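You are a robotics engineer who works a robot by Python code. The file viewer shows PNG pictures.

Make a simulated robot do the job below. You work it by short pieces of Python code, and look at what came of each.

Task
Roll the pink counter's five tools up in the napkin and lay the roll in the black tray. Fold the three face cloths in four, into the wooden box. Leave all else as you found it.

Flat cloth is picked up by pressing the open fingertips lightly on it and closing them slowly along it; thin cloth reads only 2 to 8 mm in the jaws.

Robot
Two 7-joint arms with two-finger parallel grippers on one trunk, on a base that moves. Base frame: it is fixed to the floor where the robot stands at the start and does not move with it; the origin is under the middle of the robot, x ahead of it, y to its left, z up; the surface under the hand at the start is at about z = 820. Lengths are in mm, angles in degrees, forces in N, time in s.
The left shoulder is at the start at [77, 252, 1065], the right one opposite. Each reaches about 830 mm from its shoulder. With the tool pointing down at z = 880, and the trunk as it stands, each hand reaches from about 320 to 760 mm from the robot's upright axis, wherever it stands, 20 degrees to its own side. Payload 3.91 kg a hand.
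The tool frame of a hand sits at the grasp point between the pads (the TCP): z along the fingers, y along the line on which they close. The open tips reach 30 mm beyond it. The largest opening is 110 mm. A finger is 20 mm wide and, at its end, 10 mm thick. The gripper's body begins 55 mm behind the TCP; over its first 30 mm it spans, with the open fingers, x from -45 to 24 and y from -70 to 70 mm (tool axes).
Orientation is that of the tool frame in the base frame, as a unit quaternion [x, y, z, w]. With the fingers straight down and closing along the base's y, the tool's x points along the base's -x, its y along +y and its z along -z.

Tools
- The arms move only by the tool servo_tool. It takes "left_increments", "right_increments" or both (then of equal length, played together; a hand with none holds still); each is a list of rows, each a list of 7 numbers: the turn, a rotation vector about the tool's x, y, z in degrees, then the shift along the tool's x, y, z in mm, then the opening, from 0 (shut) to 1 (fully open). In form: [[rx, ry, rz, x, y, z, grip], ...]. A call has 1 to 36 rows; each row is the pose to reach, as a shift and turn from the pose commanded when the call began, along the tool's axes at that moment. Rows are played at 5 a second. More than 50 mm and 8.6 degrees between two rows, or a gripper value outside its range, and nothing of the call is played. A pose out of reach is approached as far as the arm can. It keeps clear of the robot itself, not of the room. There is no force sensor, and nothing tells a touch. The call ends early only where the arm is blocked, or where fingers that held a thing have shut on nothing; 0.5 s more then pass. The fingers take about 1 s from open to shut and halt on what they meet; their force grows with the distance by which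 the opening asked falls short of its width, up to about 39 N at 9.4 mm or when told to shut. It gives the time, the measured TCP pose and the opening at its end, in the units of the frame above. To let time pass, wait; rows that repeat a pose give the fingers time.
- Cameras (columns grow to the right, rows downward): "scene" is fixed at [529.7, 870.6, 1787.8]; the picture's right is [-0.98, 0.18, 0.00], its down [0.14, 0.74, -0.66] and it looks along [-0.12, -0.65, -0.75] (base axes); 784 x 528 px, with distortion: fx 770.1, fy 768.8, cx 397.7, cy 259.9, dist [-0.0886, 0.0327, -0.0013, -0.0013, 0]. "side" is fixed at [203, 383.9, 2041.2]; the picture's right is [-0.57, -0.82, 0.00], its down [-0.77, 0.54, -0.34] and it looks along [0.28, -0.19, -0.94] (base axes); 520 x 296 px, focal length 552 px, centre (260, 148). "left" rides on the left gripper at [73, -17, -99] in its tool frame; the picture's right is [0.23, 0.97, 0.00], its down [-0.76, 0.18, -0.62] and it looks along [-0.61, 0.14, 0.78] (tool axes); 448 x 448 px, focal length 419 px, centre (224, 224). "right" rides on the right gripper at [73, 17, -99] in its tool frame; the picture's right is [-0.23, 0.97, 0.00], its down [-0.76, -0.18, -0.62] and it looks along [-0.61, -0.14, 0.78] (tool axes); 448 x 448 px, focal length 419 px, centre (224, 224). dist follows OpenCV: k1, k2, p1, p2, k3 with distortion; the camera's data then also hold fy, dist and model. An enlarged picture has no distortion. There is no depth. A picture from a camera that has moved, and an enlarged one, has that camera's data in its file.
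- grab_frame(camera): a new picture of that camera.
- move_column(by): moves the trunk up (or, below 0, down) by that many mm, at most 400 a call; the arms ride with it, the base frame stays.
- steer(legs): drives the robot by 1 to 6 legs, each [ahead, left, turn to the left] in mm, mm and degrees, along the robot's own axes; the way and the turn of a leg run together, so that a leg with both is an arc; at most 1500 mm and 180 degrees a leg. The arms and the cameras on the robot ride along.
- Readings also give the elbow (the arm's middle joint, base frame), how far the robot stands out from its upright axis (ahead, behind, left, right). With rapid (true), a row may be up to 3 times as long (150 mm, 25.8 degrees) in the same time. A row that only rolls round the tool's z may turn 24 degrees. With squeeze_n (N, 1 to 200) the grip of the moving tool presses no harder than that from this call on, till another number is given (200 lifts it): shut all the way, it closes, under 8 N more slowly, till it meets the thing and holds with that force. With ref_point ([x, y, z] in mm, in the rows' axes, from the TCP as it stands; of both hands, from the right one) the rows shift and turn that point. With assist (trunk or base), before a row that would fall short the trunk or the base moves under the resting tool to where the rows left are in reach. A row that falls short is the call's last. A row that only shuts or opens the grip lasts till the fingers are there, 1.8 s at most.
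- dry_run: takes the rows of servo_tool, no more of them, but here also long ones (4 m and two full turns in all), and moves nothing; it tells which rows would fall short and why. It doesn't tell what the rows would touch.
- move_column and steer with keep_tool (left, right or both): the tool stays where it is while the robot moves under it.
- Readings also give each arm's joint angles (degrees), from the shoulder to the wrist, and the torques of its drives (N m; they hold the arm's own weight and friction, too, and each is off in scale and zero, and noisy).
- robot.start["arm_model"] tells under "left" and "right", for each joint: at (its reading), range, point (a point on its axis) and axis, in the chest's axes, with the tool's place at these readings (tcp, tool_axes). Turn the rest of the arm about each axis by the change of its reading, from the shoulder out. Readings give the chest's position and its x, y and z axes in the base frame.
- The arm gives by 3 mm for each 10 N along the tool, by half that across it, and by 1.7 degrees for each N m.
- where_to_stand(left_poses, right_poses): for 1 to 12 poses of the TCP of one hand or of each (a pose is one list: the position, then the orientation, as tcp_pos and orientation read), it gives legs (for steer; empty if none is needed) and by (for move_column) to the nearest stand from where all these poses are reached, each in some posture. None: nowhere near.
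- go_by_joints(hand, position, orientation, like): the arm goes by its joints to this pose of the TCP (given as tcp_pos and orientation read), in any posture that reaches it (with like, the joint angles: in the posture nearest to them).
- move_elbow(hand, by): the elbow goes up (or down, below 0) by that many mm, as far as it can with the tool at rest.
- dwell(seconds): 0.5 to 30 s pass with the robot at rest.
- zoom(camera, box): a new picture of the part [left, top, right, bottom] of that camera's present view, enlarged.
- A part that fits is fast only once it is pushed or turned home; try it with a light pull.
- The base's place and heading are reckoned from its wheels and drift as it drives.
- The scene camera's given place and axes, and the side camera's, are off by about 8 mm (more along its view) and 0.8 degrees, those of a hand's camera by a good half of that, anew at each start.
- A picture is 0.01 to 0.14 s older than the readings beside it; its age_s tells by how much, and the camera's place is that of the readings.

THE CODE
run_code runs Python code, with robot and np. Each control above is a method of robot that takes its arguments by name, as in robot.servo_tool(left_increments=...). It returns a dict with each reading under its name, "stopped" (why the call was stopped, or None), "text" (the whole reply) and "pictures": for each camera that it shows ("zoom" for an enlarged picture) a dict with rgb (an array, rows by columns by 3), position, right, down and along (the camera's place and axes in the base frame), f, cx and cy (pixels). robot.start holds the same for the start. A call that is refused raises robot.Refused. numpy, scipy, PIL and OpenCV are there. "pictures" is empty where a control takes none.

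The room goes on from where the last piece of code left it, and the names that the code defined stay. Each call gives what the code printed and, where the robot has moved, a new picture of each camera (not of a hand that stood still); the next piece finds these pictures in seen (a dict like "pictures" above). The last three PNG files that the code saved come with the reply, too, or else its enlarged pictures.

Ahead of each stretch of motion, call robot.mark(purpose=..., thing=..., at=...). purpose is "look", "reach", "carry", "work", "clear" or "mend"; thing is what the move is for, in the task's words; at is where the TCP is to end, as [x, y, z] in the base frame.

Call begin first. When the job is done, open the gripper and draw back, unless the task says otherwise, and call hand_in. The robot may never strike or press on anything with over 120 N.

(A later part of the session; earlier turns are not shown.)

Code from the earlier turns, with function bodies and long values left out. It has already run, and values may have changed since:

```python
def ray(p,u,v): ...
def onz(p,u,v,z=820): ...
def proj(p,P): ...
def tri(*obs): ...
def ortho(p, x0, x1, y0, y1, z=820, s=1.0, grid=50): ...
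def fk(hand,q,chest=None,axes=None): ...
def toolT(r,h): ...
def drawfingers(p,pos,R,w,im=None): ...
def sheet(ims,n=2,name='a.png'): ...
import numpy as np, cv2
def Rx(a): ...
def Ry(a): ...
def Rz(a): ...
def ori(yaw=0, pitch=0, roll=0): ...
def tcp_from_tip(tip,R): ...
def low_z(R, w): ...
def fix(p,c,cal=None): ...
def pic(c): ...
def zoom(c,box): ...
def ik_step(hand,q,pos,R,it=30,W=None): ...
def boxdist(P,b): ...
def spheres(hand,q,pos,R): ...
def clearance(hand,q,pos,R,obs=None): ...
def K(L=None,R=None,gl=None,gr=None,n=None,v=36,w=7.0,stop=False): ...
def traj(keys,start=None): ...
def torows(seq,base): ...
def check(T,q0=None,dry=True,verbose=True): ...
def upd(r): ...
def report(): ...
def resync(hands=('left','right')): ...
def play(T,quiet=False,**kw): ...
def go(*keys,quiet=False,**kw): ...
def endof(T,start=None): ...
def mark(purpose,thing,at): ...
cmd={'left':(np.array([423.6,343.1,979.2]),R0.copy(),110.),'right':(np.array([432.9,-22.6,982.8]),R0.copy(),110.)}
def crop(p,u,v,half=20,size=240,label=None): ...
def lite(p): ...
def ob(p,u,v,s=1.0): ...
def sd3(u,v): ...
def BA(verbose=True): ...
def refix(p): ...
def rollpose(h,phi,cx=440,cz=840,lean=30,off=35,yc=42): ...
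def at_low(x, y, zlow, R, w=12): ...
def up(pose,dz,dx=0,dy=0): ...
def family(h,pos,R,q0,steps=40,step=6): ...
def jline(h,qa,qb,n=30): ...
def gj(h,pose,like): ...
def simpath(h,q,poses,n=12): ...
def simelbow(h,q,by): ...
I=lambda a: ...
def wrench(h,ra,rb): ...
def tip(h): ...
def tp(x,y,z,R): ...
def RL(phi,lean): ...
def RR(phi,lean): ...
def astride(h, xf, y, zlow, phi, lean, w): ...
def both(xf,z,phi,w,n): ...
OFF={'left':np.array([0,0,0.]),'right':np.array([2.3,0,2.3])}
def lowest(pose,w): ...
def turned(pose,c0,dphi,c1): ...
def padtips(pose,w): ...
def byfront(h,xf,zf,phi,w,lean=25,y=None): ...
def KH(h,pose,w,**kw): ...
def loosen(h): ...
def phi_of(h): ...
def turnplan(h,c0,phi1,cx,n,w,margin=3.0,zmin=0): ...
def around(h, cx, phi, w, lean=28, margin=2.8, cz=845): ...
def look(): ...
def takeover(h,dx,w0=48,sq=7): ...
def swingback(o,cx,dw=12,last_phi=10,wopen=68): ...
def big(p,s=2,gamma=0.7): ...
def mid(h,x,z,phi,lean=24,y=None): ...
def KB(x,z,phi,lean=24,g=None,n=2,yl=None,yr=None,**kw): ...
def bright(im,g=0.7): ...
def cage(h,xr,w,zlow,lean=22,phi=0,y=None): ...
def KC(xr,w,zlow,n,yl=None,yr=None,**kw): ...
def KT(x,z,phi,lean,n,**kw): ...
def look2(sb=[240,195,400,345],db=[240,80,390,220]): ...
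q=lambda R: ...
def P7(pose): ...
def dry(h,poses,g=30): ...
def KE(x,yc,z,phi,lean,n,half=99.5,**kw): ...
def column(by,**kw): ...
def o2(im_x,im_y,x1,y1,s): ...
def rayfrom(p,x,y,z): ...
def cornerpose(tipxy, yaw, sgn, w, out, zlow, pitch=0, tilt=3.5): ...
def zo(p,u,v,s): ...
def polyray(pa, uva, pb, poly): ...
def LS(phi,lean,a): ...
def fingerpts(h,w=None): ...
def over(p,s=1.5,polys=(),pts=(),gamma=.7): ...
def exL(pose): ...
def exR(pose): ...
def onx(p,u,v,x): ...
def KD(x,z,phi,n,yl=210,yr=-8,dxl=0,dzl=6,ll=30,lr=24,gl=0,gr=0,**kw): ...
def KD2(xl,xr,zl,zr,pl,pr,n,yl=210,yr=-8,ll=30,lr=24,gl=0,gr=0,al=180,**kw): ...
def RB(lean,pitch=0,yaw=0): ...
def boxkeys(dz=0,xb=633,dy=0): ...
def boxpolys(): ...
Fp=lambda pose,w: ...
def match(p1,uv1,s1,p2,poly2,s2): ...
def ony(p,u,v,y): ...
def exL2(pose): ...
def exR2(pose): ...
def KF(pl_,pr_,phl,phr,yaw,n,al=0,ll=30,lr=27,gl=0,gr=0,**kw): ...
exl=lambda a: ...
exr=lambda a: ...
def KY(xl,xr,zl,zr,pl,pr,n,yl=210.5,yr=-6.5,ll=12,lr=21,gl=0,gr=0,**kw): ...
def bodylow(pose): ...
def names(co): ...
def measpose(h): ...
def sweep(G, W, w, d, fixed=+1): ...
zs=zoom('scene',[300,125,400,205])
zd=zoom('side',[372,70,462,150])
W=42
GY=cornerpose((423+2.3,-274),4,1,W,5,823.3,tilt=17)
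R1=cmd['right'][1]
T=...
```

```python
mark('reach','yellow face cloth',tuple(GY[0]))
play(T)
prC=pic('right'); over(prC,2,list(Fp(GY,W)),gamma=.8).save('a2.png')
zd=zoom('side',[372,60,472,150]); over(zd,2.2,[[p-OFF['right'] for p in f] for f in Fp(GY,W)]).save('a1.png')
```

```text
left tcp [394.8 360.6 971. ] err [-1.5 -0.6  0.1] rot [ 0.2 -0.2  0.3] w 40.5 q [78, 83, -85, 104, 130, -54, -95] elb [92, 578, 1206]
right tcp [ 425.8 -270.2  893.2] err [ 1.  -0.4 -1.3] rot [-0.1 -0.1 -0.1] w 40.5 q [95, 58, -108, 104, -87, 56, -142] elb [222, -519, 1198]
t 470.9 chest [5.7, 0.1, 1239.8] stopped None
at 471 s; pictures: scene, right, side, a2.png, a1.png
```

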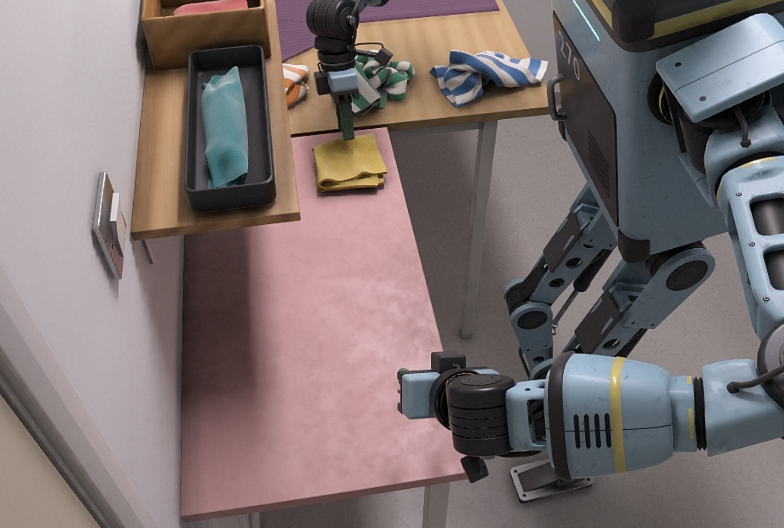

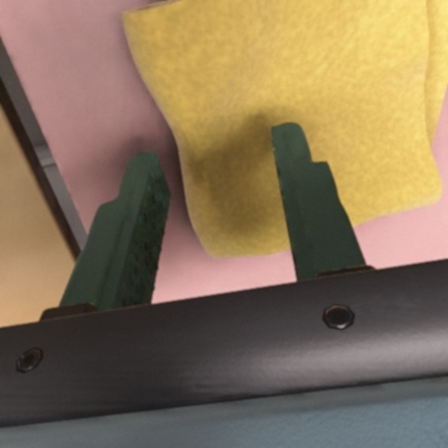

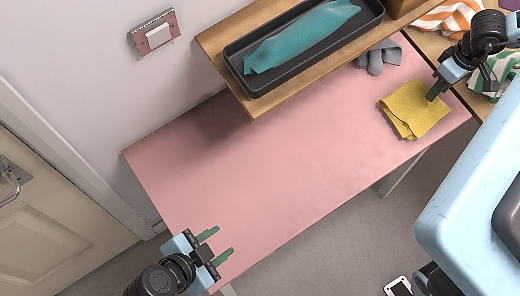

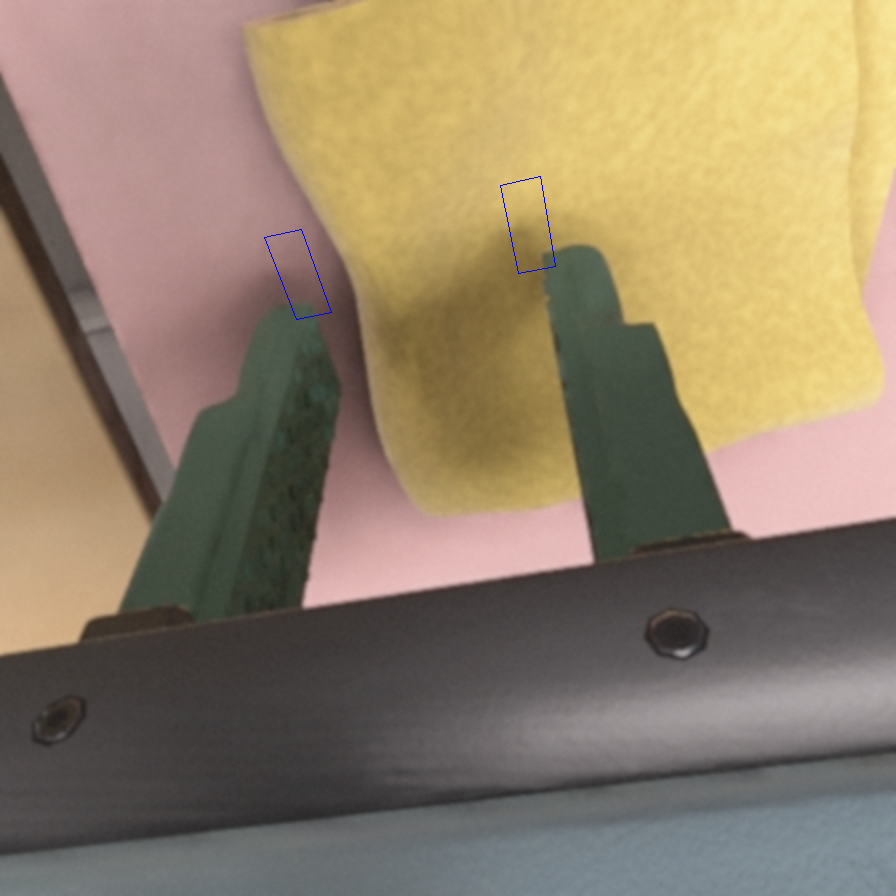

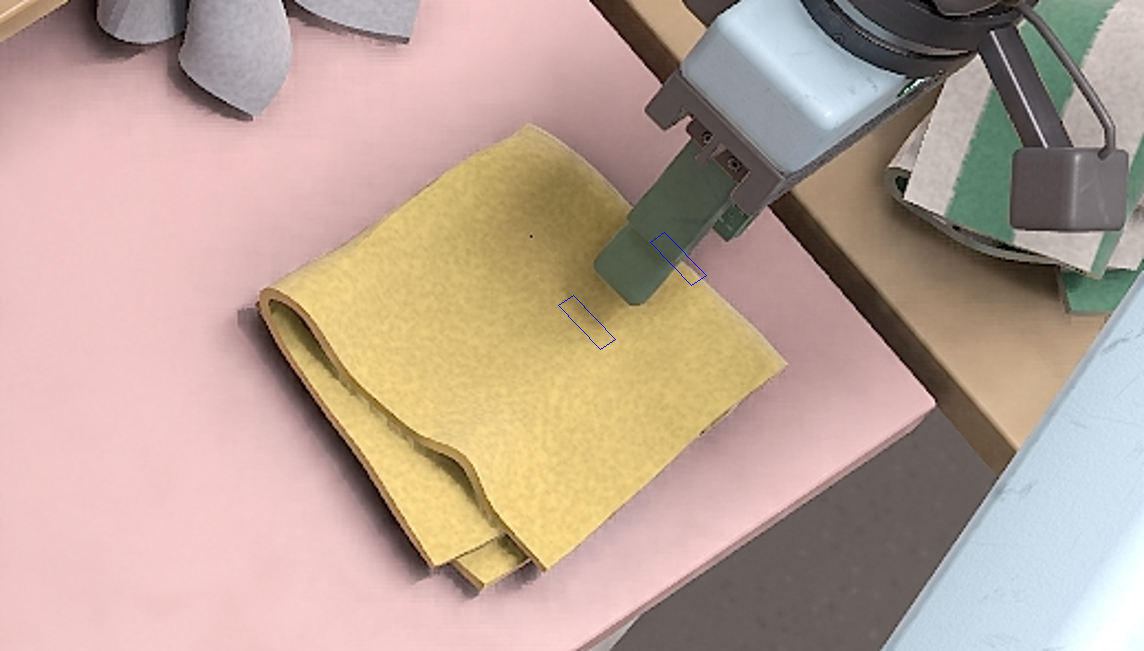

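```python
GY2=up(GY,0,0,2)
T=traj([K(R=GY2,gr=W,n=4)])
ws=[39,35,31,27,23,19,14,8,0,0,0]
T['right']+= [(GY2[0]+GY2[1][:,1]*(W-max(w,10))/2,GY2[1],float(w)) for w in ws]
play(T,squeeze_n=25)
prC=pic('right'); big(prC,2,.8).save('a2.png')
zd=zoom('side',[372,60,472,150]); big(zd,2.2).save('a1.png')
```

```text
left tcp [394.5 360.7 970.9] err [-1.8 -0.5  0. ] rot [ 0.2 -0.2  0.3] w 40.5 q [78, 82, -85, 104, 130, -54, -95] elb [92, 578, 1206]
right tcp [ 424.5 -249.9  865.2] err [ 0.8 -0.4  0.1] rot [-0.2  0.  -0.3] w 9.5 q [93, 54, -109, 102, -89, 52, -139] elb [238, -504, 1186]
t 474.3 chest [4.8, 0.1, 1240.2] stopped None
at 474 s; pictures: scene, right, side, a2.png, a1.png
```

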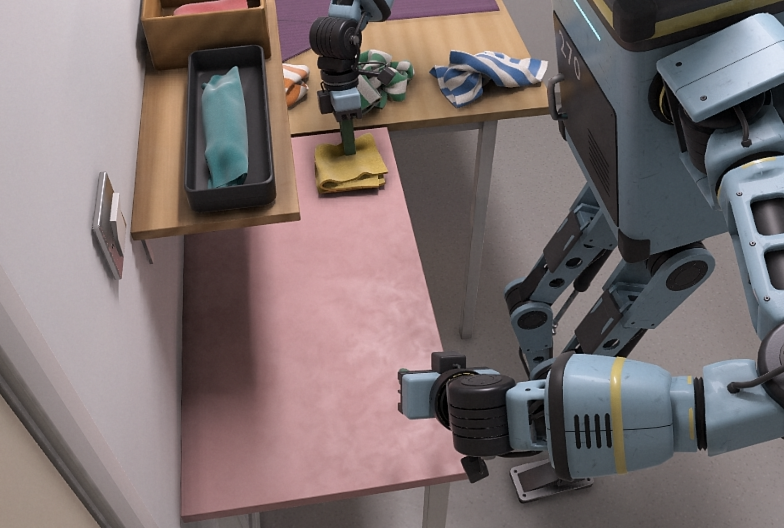

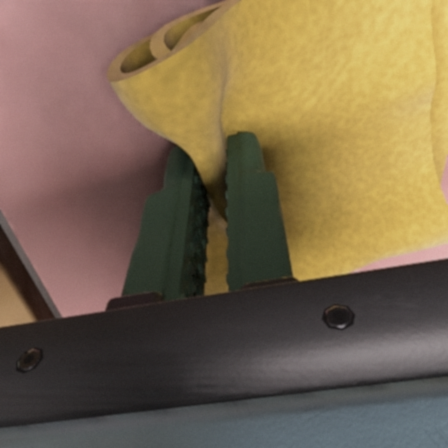

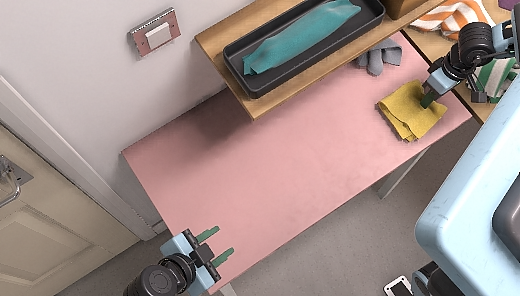

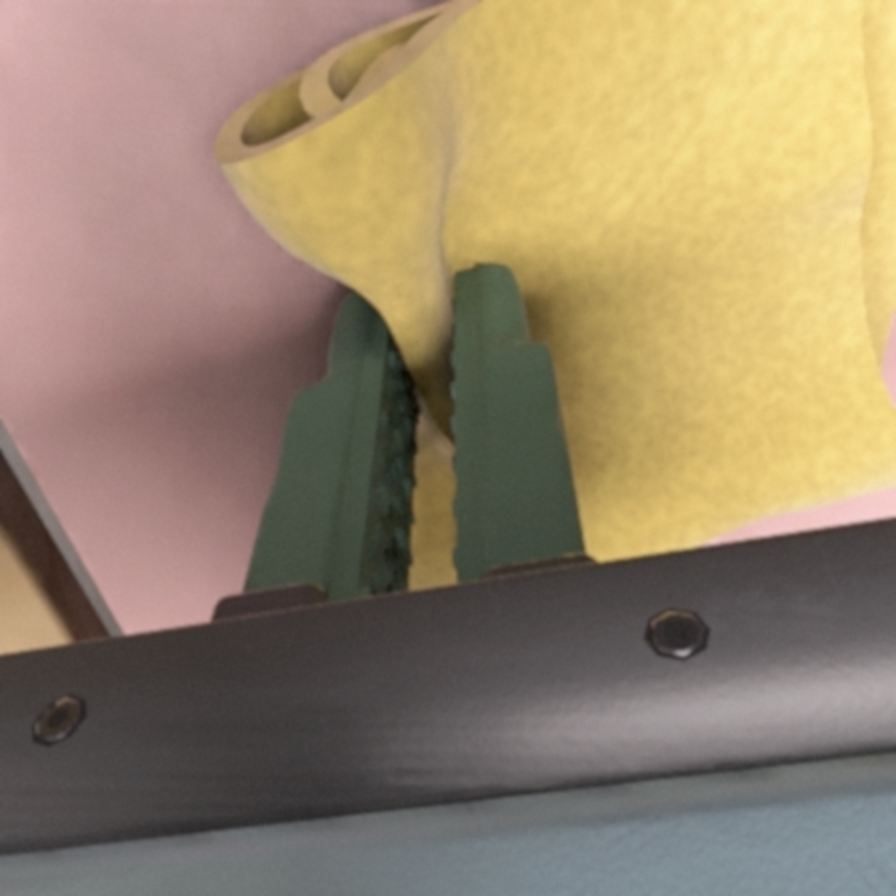

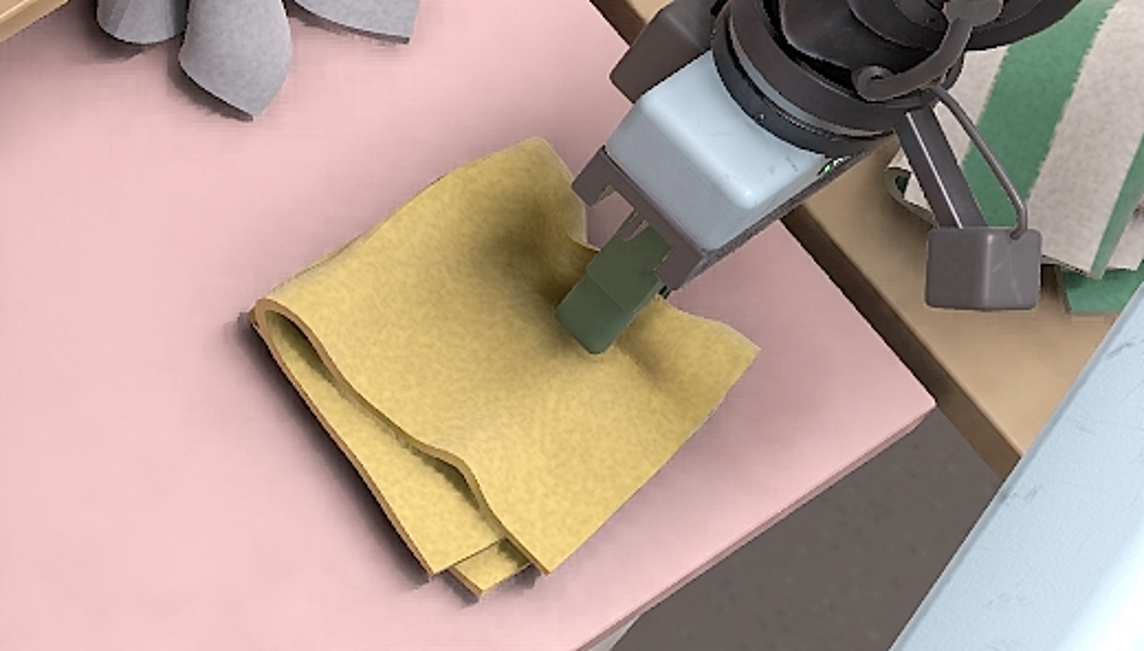

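```python
mark('carry','yellow face cloth',(627,-292,1183))
T=traj([K(R=tp(424,-222,885,RB(12,0,3)),gr=0,n=4),K(R=tp(425,-170,985,RB(4,0,1)),gr=0,n=4),K(R=tp(425,-140,1070,RB(0,2,0)),gr=0,n=4)])
check(T,dry=False)
play(T)
z1=zoom('scene',[285,40,425,180]); z2=zoom('left',[100,180,250,330]); z3=zoom('side',[360,50,470,160])
big(z1,1.3).save('a1.png'); big(z2,1.8).save('a2.png'); big(z3,2).save('a3.png')
```

```text
right 12 rows; ikerr 0.2 q [120, 36, -100, 111, -80, 84, -107] elbow [300, -425, 1311] {'shelf': (51, 'wrist', 2)}
left tcp [394.8 360.8 970.8] err [-1.5 -0.4 -0.1] rot [ 0.2 -0.2  0.4] w 40.5 q [78, 83, -85, 104, 130, -54, -95] elb [92, 578, 1206]
right tcp [ 424.4 -140.2 1098.5] err [ 0.4 -0.2 -1.5] rot [-0.   0.1  0.2] w 8.8 q [120, 36, -100, 111, -80, 84, -107] elb [301, -426, 1309]
t 477.1 chest [5.9, -0.0, 1239.2] stopped None
at 478 s; pictures: scene, right, side, a1.png, a2.png, a3.png
```

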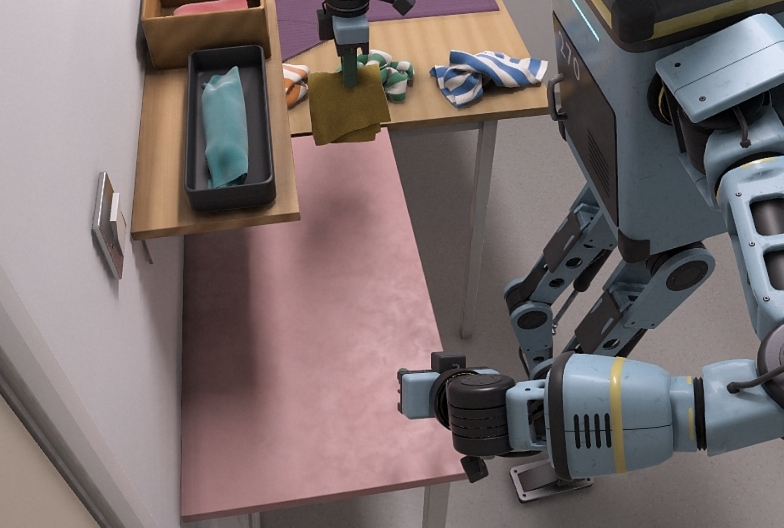

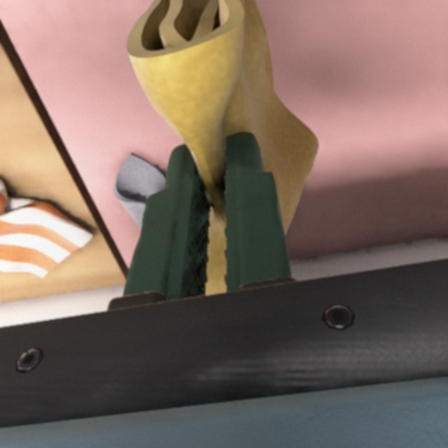

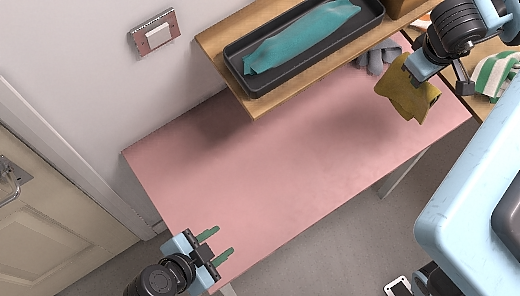

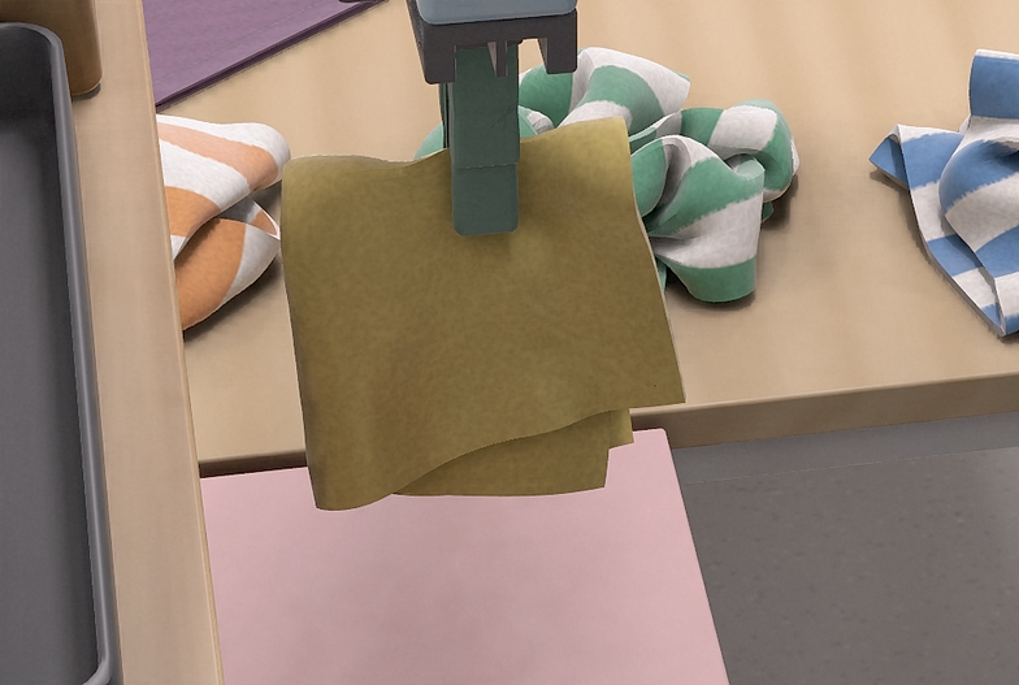

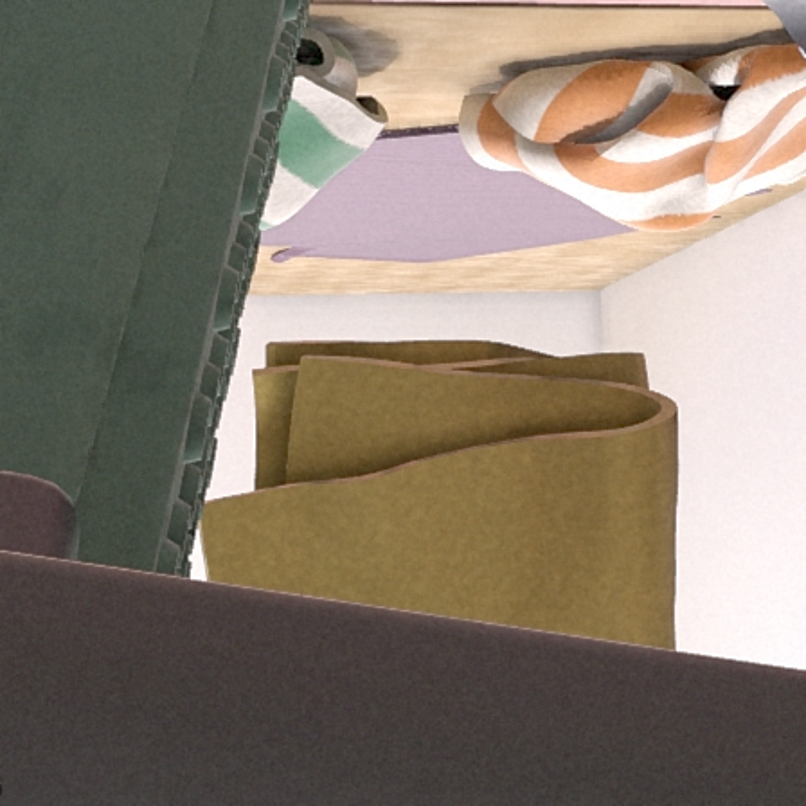

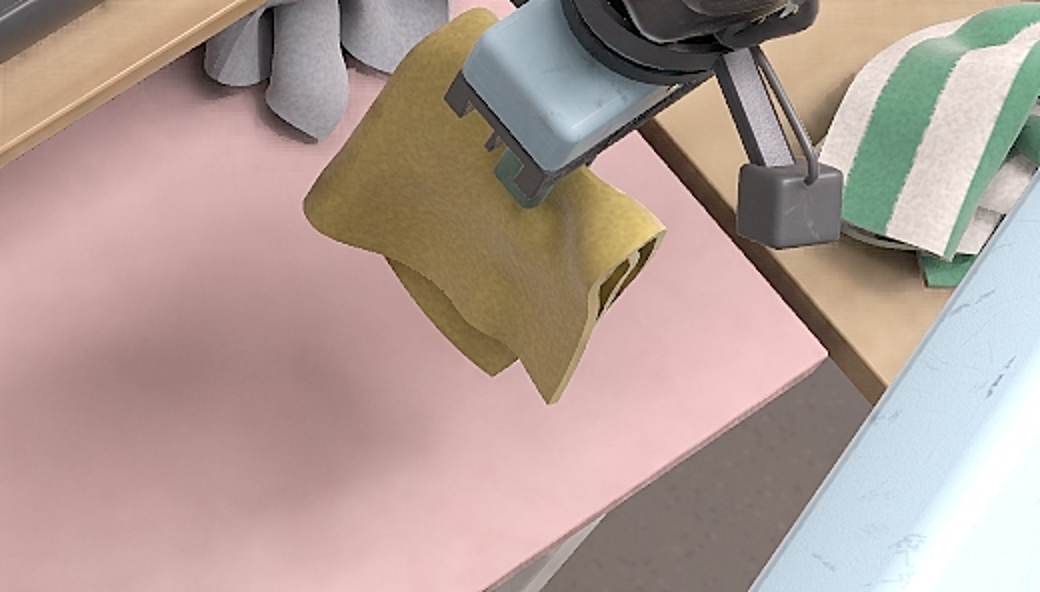

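```python
ks=[(432,-120,1185,0,6,4),(478,-100,1290,0,16,5),(575,-115,1296,4,16,4),(613,-160,1266,8,12,3),(620,-205,1228,15,7,3),(621,-232,1190,20,5,3),(622,-258,1166,22,3,3),(622,-285,1158,20,3,4)]
T=traj([K(R=tp(x,y,z,RB(l,p,0)),gr=0,n=n) for x,y,z,l,p,n in ks])
check(T); print(bodylow(T['right'][-1][:2]))
```

```text
right 29 rows; ikerr 0.2 q [115, 33, -88, 48, -70, 94, -162] elbow [314, -410, 1295] {'box': (26, 'body', 24)}
dry: every row is in reach
32.32349101518935
at 479 s; pictures: scene, side
```

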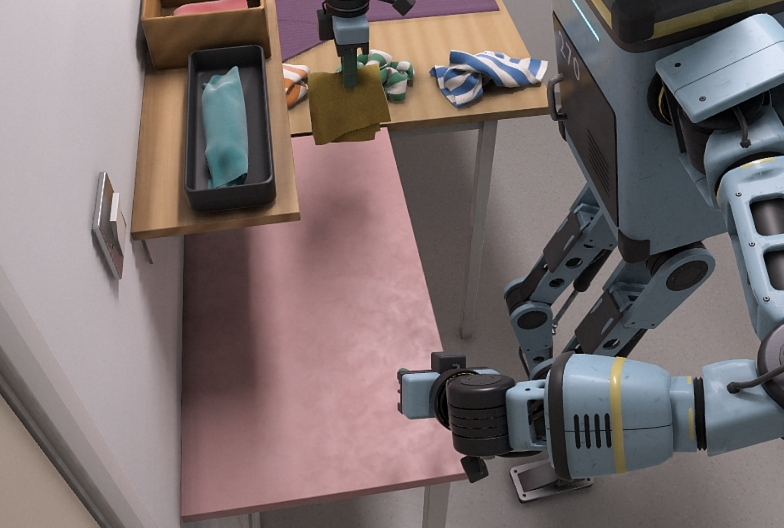

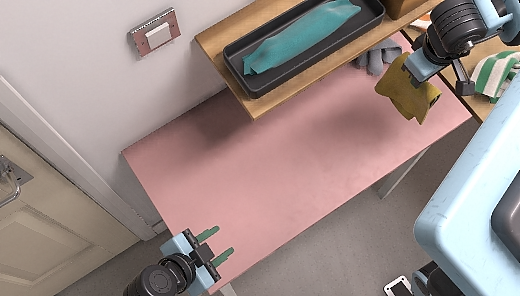

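```python
play(T)
prC=pic('right'); over(prC,2,boxpolys(),gamma=.8).save('a2.png')
zs=zoom('scene',[140,0,280,94]); big(zs,1.4).save('a1.png')
```

```text
left tcp [394.7 360.8 970.8] err [-1.6 -0.4 -0.1] rot [ 0.2 -0.2  0.4] w 40.5 q [78, 83, -85, 104, 130, -54, -95] elb [92, 578, 1206]
right tcp [ 620.8 -294.7 1184.5] err [ 0.4  0.5 -1.7] rot [ 0.1  0.2 -0. ] w 8.8 q [115, 33, -87, 48, -70, 94, -162] elb [315, -408, 1294]
t 485.7 chest [5.7, 0.1, 1239.3] stopped None
at 486 s; pictures: scene, right, side, a2.png, a1.png
```

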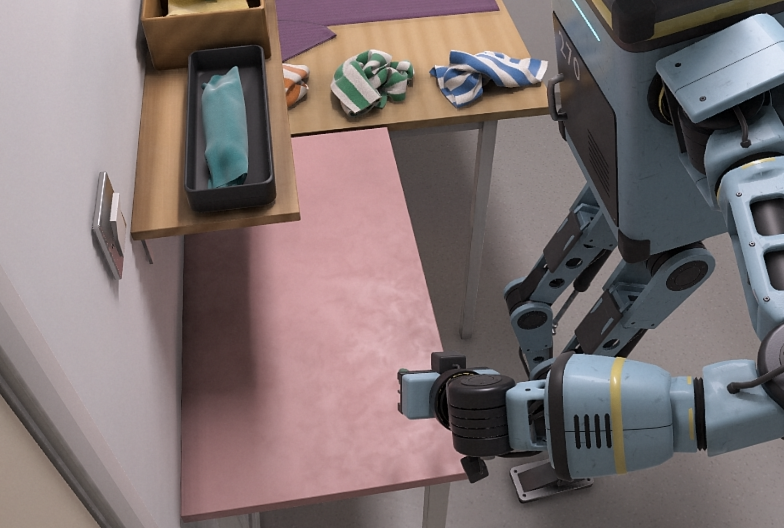

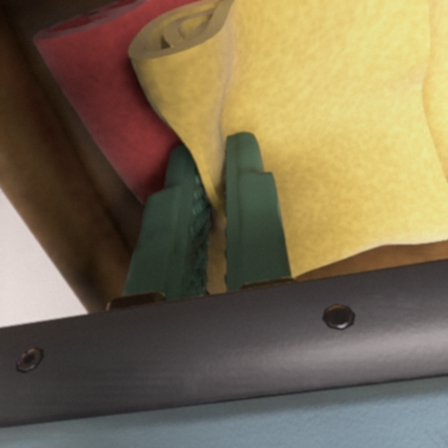

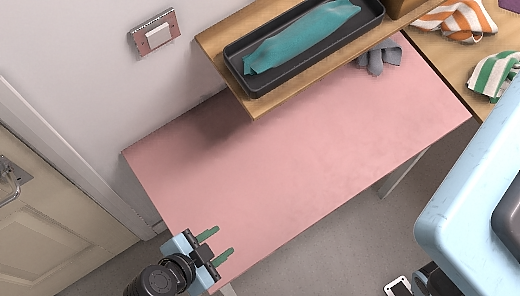

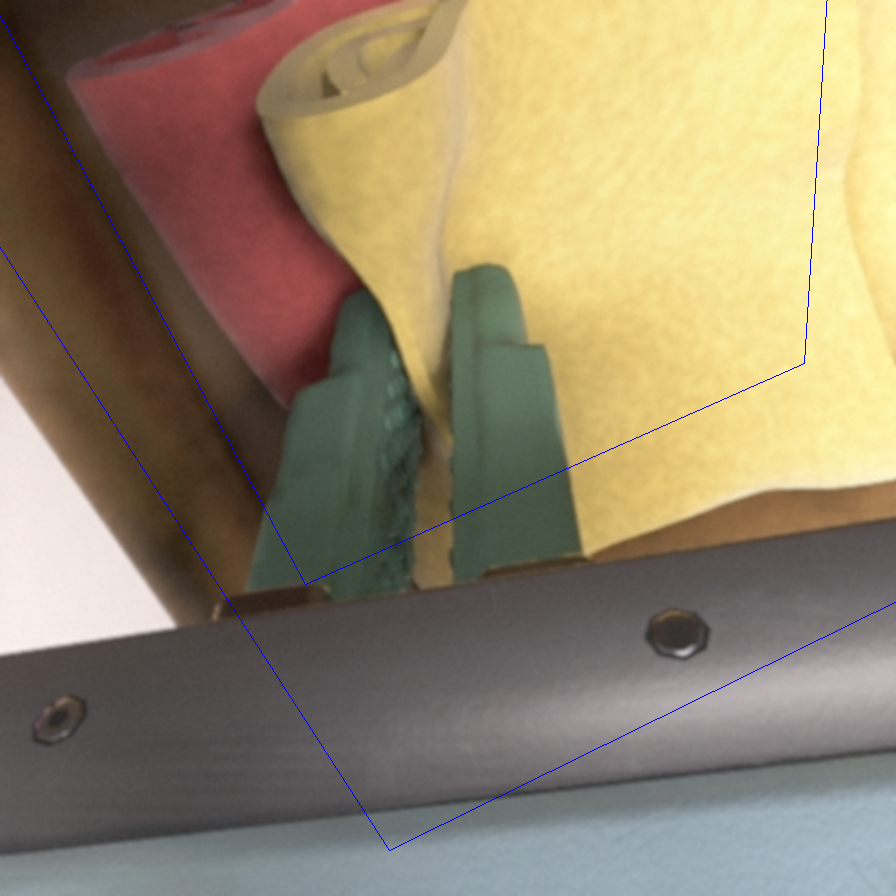

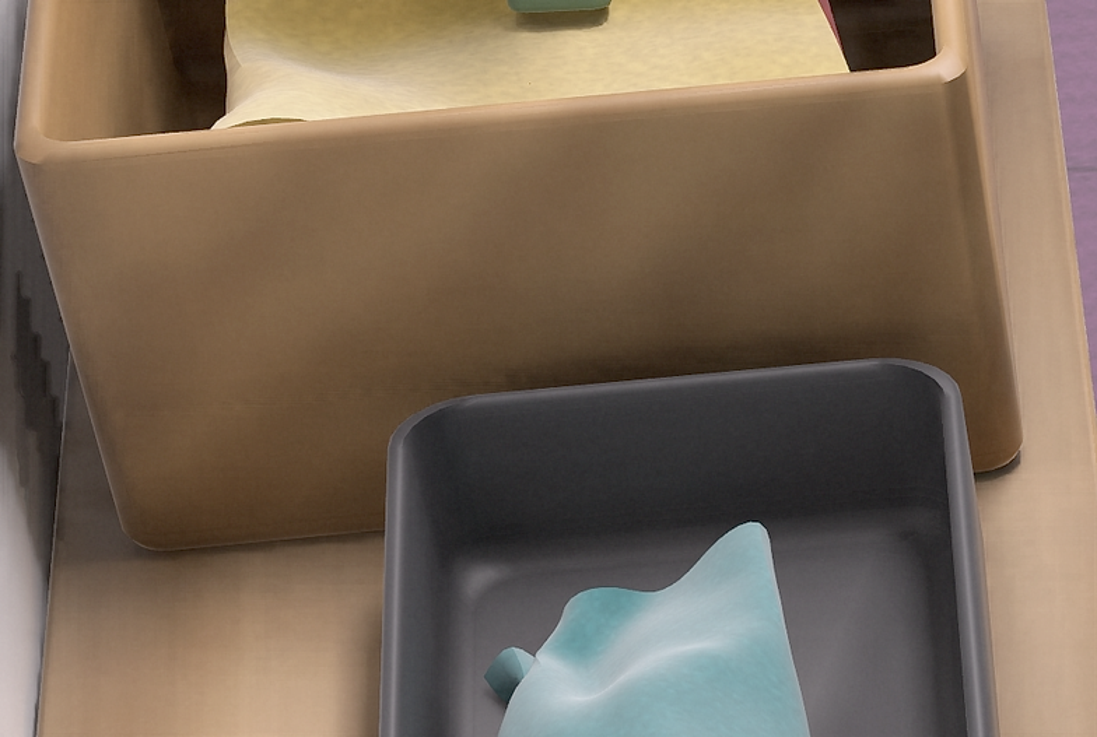

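```python
loosen('right')
T=traj([K(R=tp(622,-285,1158,RB(20,3)),gr=22,n=4,stop=True),K(R=tp(621,-299,1195,RB(20,3)),gr=22,n=4),K(R=tp(612,-282,1230,RB(10,0,-4)),gr=28,n=3),K(R=tp(580,-235,1240,RB(0,-5,-12)),gr=33,n=4)])
check(T,dry=False)
mark('clear','yellow face cloth',(582,-235,1270))
play(T)
prA=pic('right'); zrA=zoom('right',[120,0,380,260]); over(prA,2,boxpolys(),gamma=.8).save('a2.png'); big(zrA,2,.8).save('a1.png')
ortho(prA,530,740,-350,-150,1158,4,grid=25).save('a3.png')
```

```text
right 15 rows; ikerr 0.0 q [128, 20, -99, 44, -70, 110, -142] elbow [321, -336, 1365] {'box': (34, 'body', 3)}
left tcp [394.8 360.5 971. ] err [-1.5 -0.7  0.1] rot [ 0.3 -0.2  0.3] w 40.5 q [78, 83, -85, 104, 130, -54, -95] elb [92, 578, 1206]
right tcp [ 582.5 -235.5 1268.7] err [-0.1  0.  -1.2] rot [-0.2 -0.4  0.2] w 33.7 q [127, 20, -96, 45, -73, 111, -141] elb [322, -339, 1361]
t 489.4 chest [6.0, -0.2, 1239.1] stopped None
at 489 s; pictures: scene, right, side, a2.png, a1.png, a3.png
```

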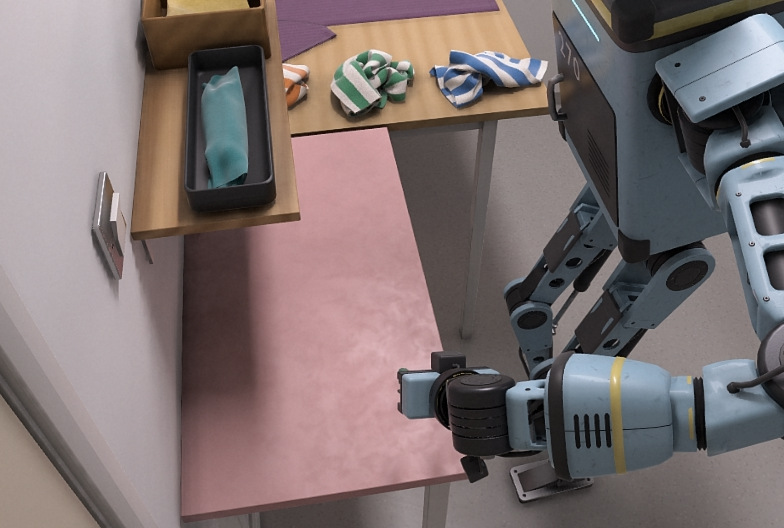

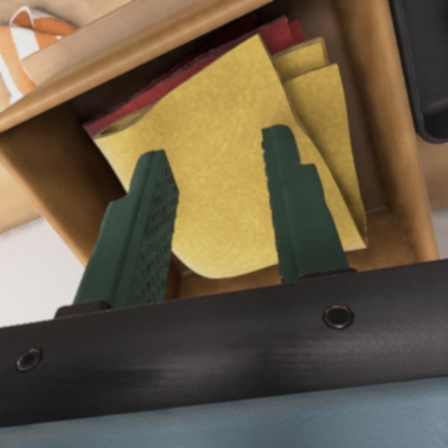

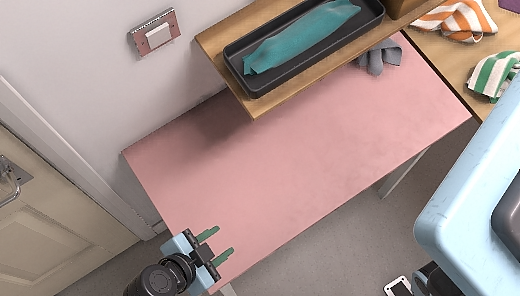

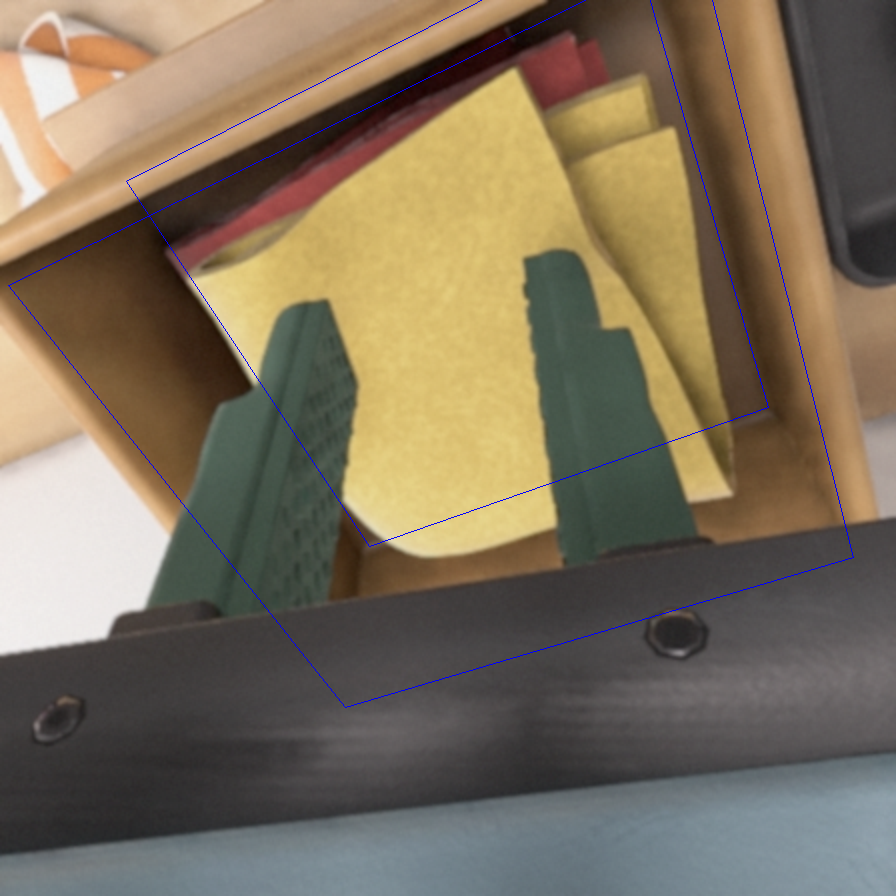

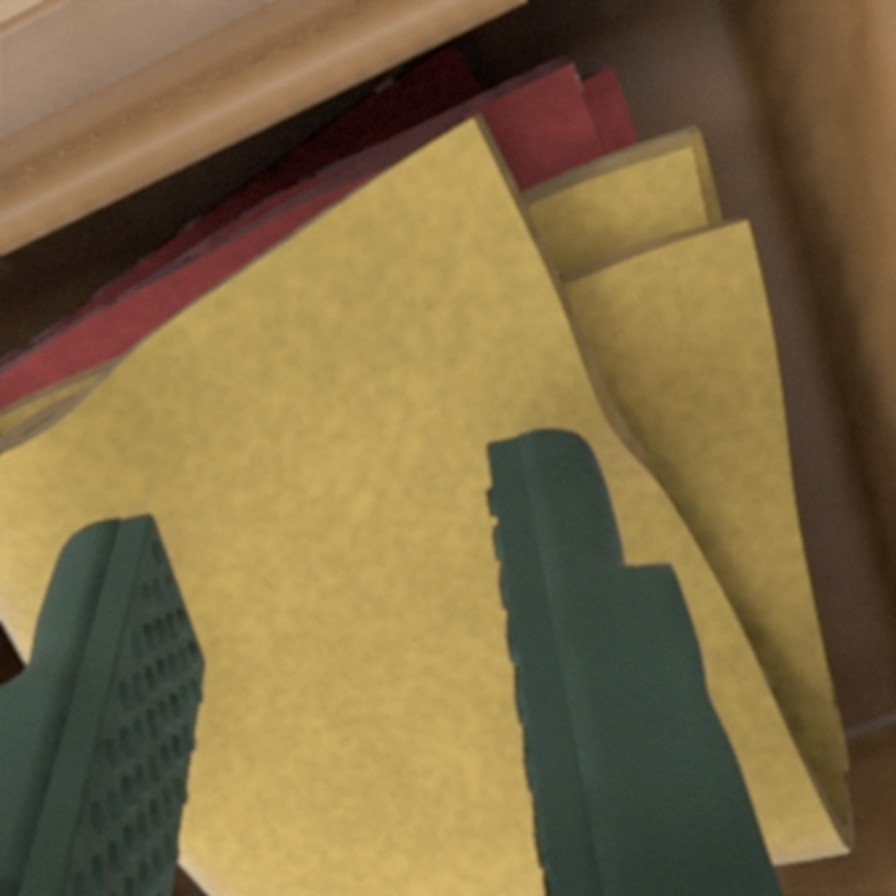

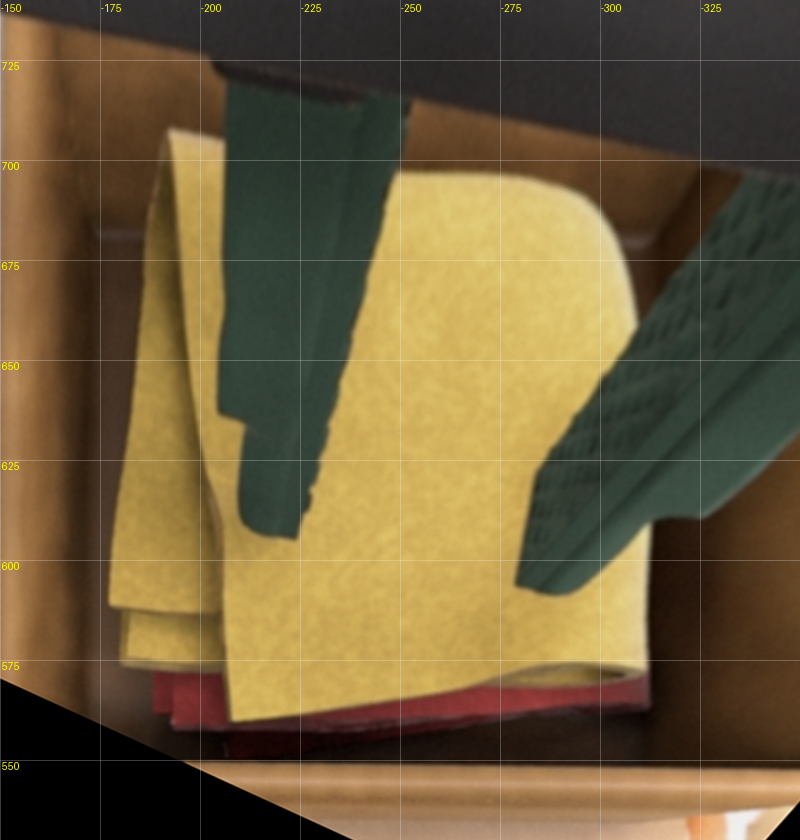

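```python
W=36
G=cornerpose((578,-205),-2,-1,W,5,1157,tilt=4)
print(G[0],[np.round(np.mean(f[:2],0),1) for f in Fp(G,W)],bodylow(G))
T=traj([K(R=up(G,28),gr=W,n=5)])
check(T,dry=False)
mark('mend','yellow face cloth',tuple(G[0]))
play(T)
prB=pic('right'); zrB=zoom('right',[120,0,380,260]); over(zrB,2,Fp(G,W),gamma=.8).save('a1.png')
ortho(prB,530,740,-350,-150,1158,4,grid=25).save('a3.png')
```

```text
[ 577.6 -215.9 1188.7] [array([ 576.9, -235.9, 1160.1]), array([ 578.2, -200. , 1157.6])] 45.770006533505466
right 5 rows; ikerr 0.2 q [125, 24, -97, 62, -77, 103, -141] elbow [321, -362, 1343] {}
left tcp [394.8 360.7 970.9] err [-1.5 -0.5  0. ] rot [ 0.3 -0.2  0.3] w 40.5 q [78, 83, -85, 104, 130, -54, -95] elb [92, 578, 1206]
right tcp [ 578.  -215.6 1215.1] err [ 0.4  0.3 -1.6] rot [-0.1 -0.2 -0.2] w 36.4 q [124, 24, -97, 62, -78, 103, -141] elb [322, -363, 1342]
t 491.0 chest [6.0, -0.0, 1239.1] stopped None
at 491 s; pictures: scene, right, side, a1.png, a3.png
```

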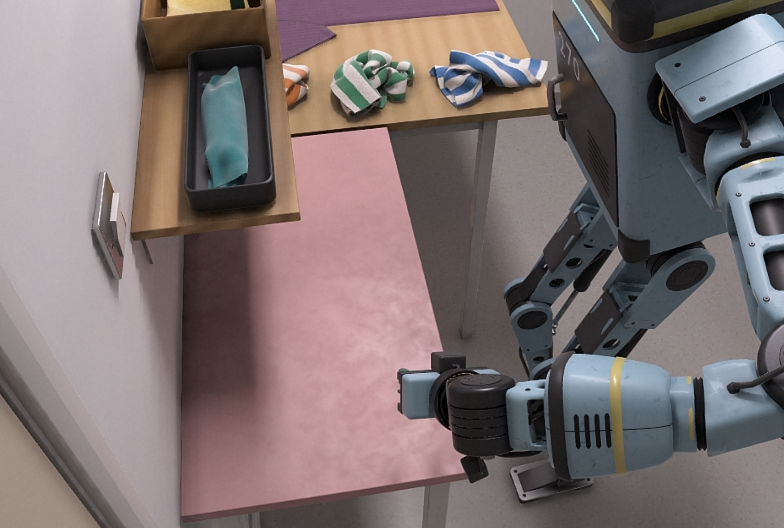

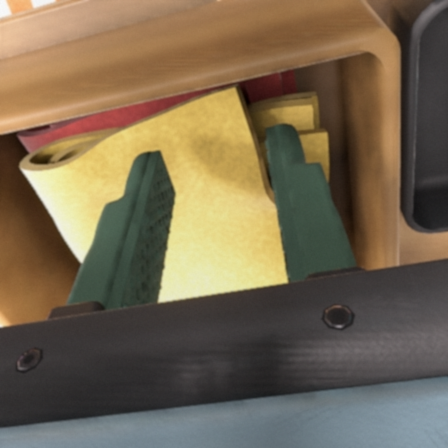

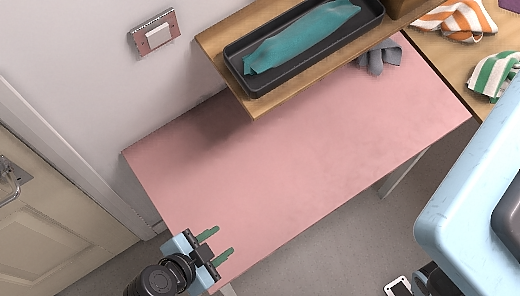

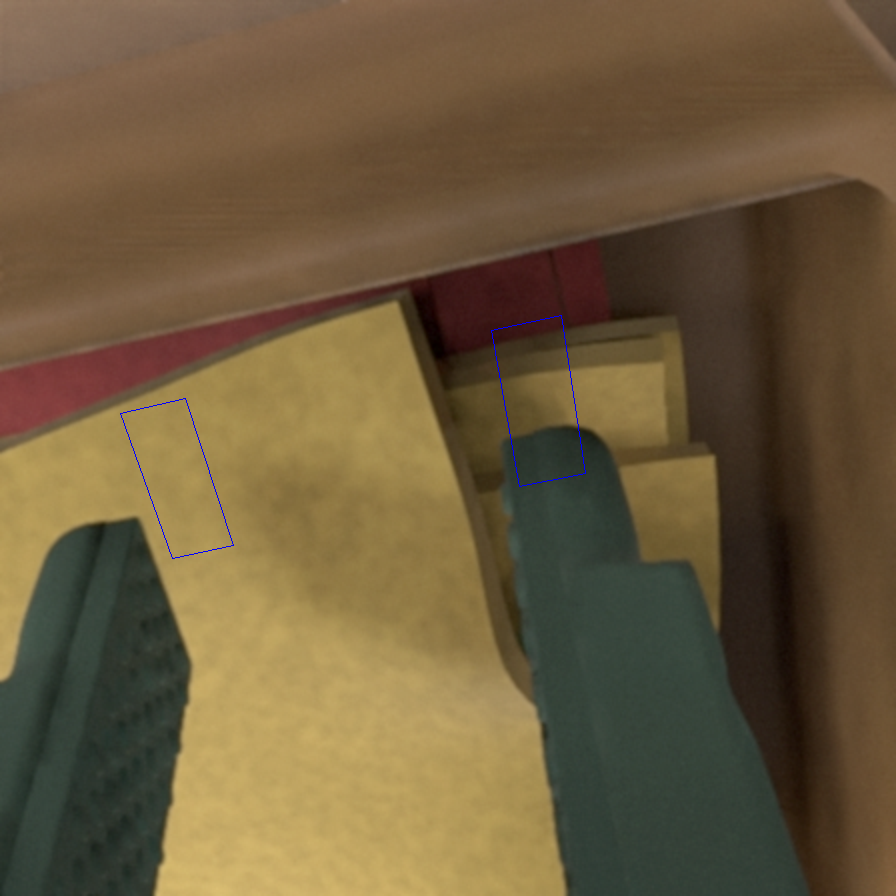

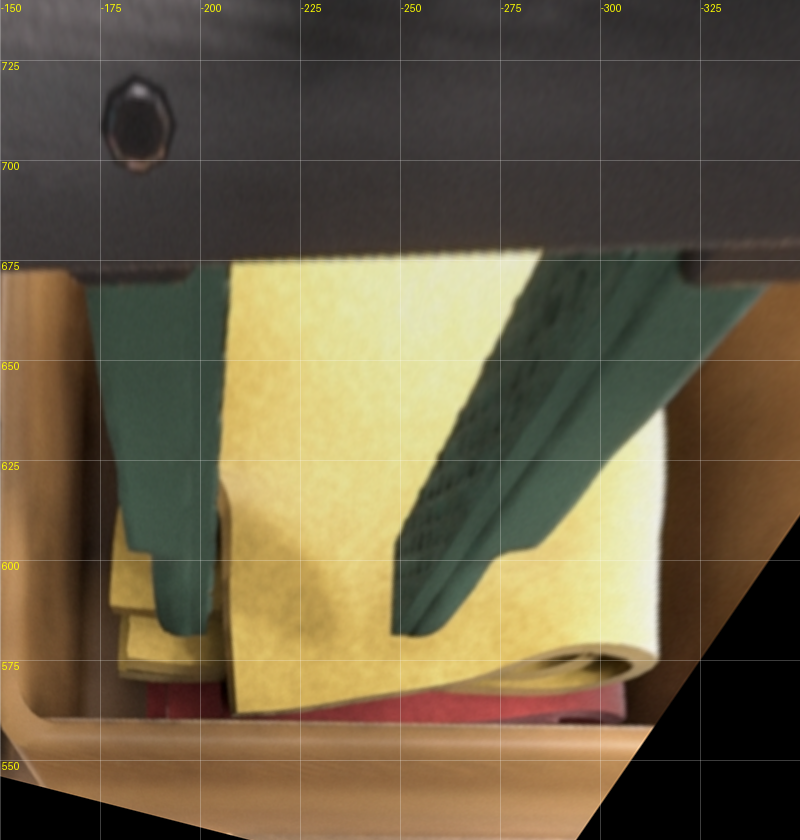

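```python
print(prA['position'],prB['position'])
for n,a,b in [('L1',(474,119),(398,302)),('L2',(750,223),(715,456)),('L3',(692,148),(663,362)),('L4',(700,131),(680,331)),('red L2',(575,62),(552,250))]:
    print(n,tri(zo(zrA,*a,2),zo(zrB,*b,2)))
```

```text
[ 521.3 -202.9 1376.5] [ 503.6 -186.3 1315.3]
L1 (array([ 558.5, -207.6, 1168.1]), [0.1, 0.1])
L2 (array([ 590.3, -176.9, 1155.9]), [0.2, 0.2])
L3 (array([ 576.9, -181.4, 1156.3]), [0.1, 0.1])
L4 (array([ 577.2, -178.8, 1148.2]), [0.1, 0.1])
red L2 (array([ 559.1, -192. , 1161.3]), [0.8, 0.8])
at 491 s; pictures: none, as the robot has not moved
```

```python
G=cornerpose((576,-206.5),-2,-1,W,5,1157,tilt=4)
T=traj([K(R=G,gr=W,n=4)])
d=-G[1][:,1].copy(); d[2]=0; d/=np.linalg.norm(d)
ws=[32,27,22,17,12,6,0,0,0]
T['right']+=[(G[0]+d*(W-max(w,4))/2,G[1],float(w)) for w in ws]
play(T,squeeze_n=22)
prC=pic('right'); zrC=zoom('right',[100,20,360,280]); big(zrC,2,.8).save('a1.png')
```

```text
left tcp [394.7 360.6 971. ] err [-1.6 -0.6  0.1] rot [ 0.3 -0.2  0.3] w 40.5 q [78, 83, -85, 104, 130, -54, -95] elb [92, 578, 1206]
right tcp [ 575.1 -233.7 1187.9] err [ 0.  -0.3 -0.8] rot [-0.1 -0.3 -0.2] w 3.1 q [122, 28, -97, 66, -79, 100, -140] elb [318, -384, 1328]
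t 493.7 chest [5.9, -0.1, 1239.1] stopped None
at 494 s; pictures: scene, right, side, a1.png
```

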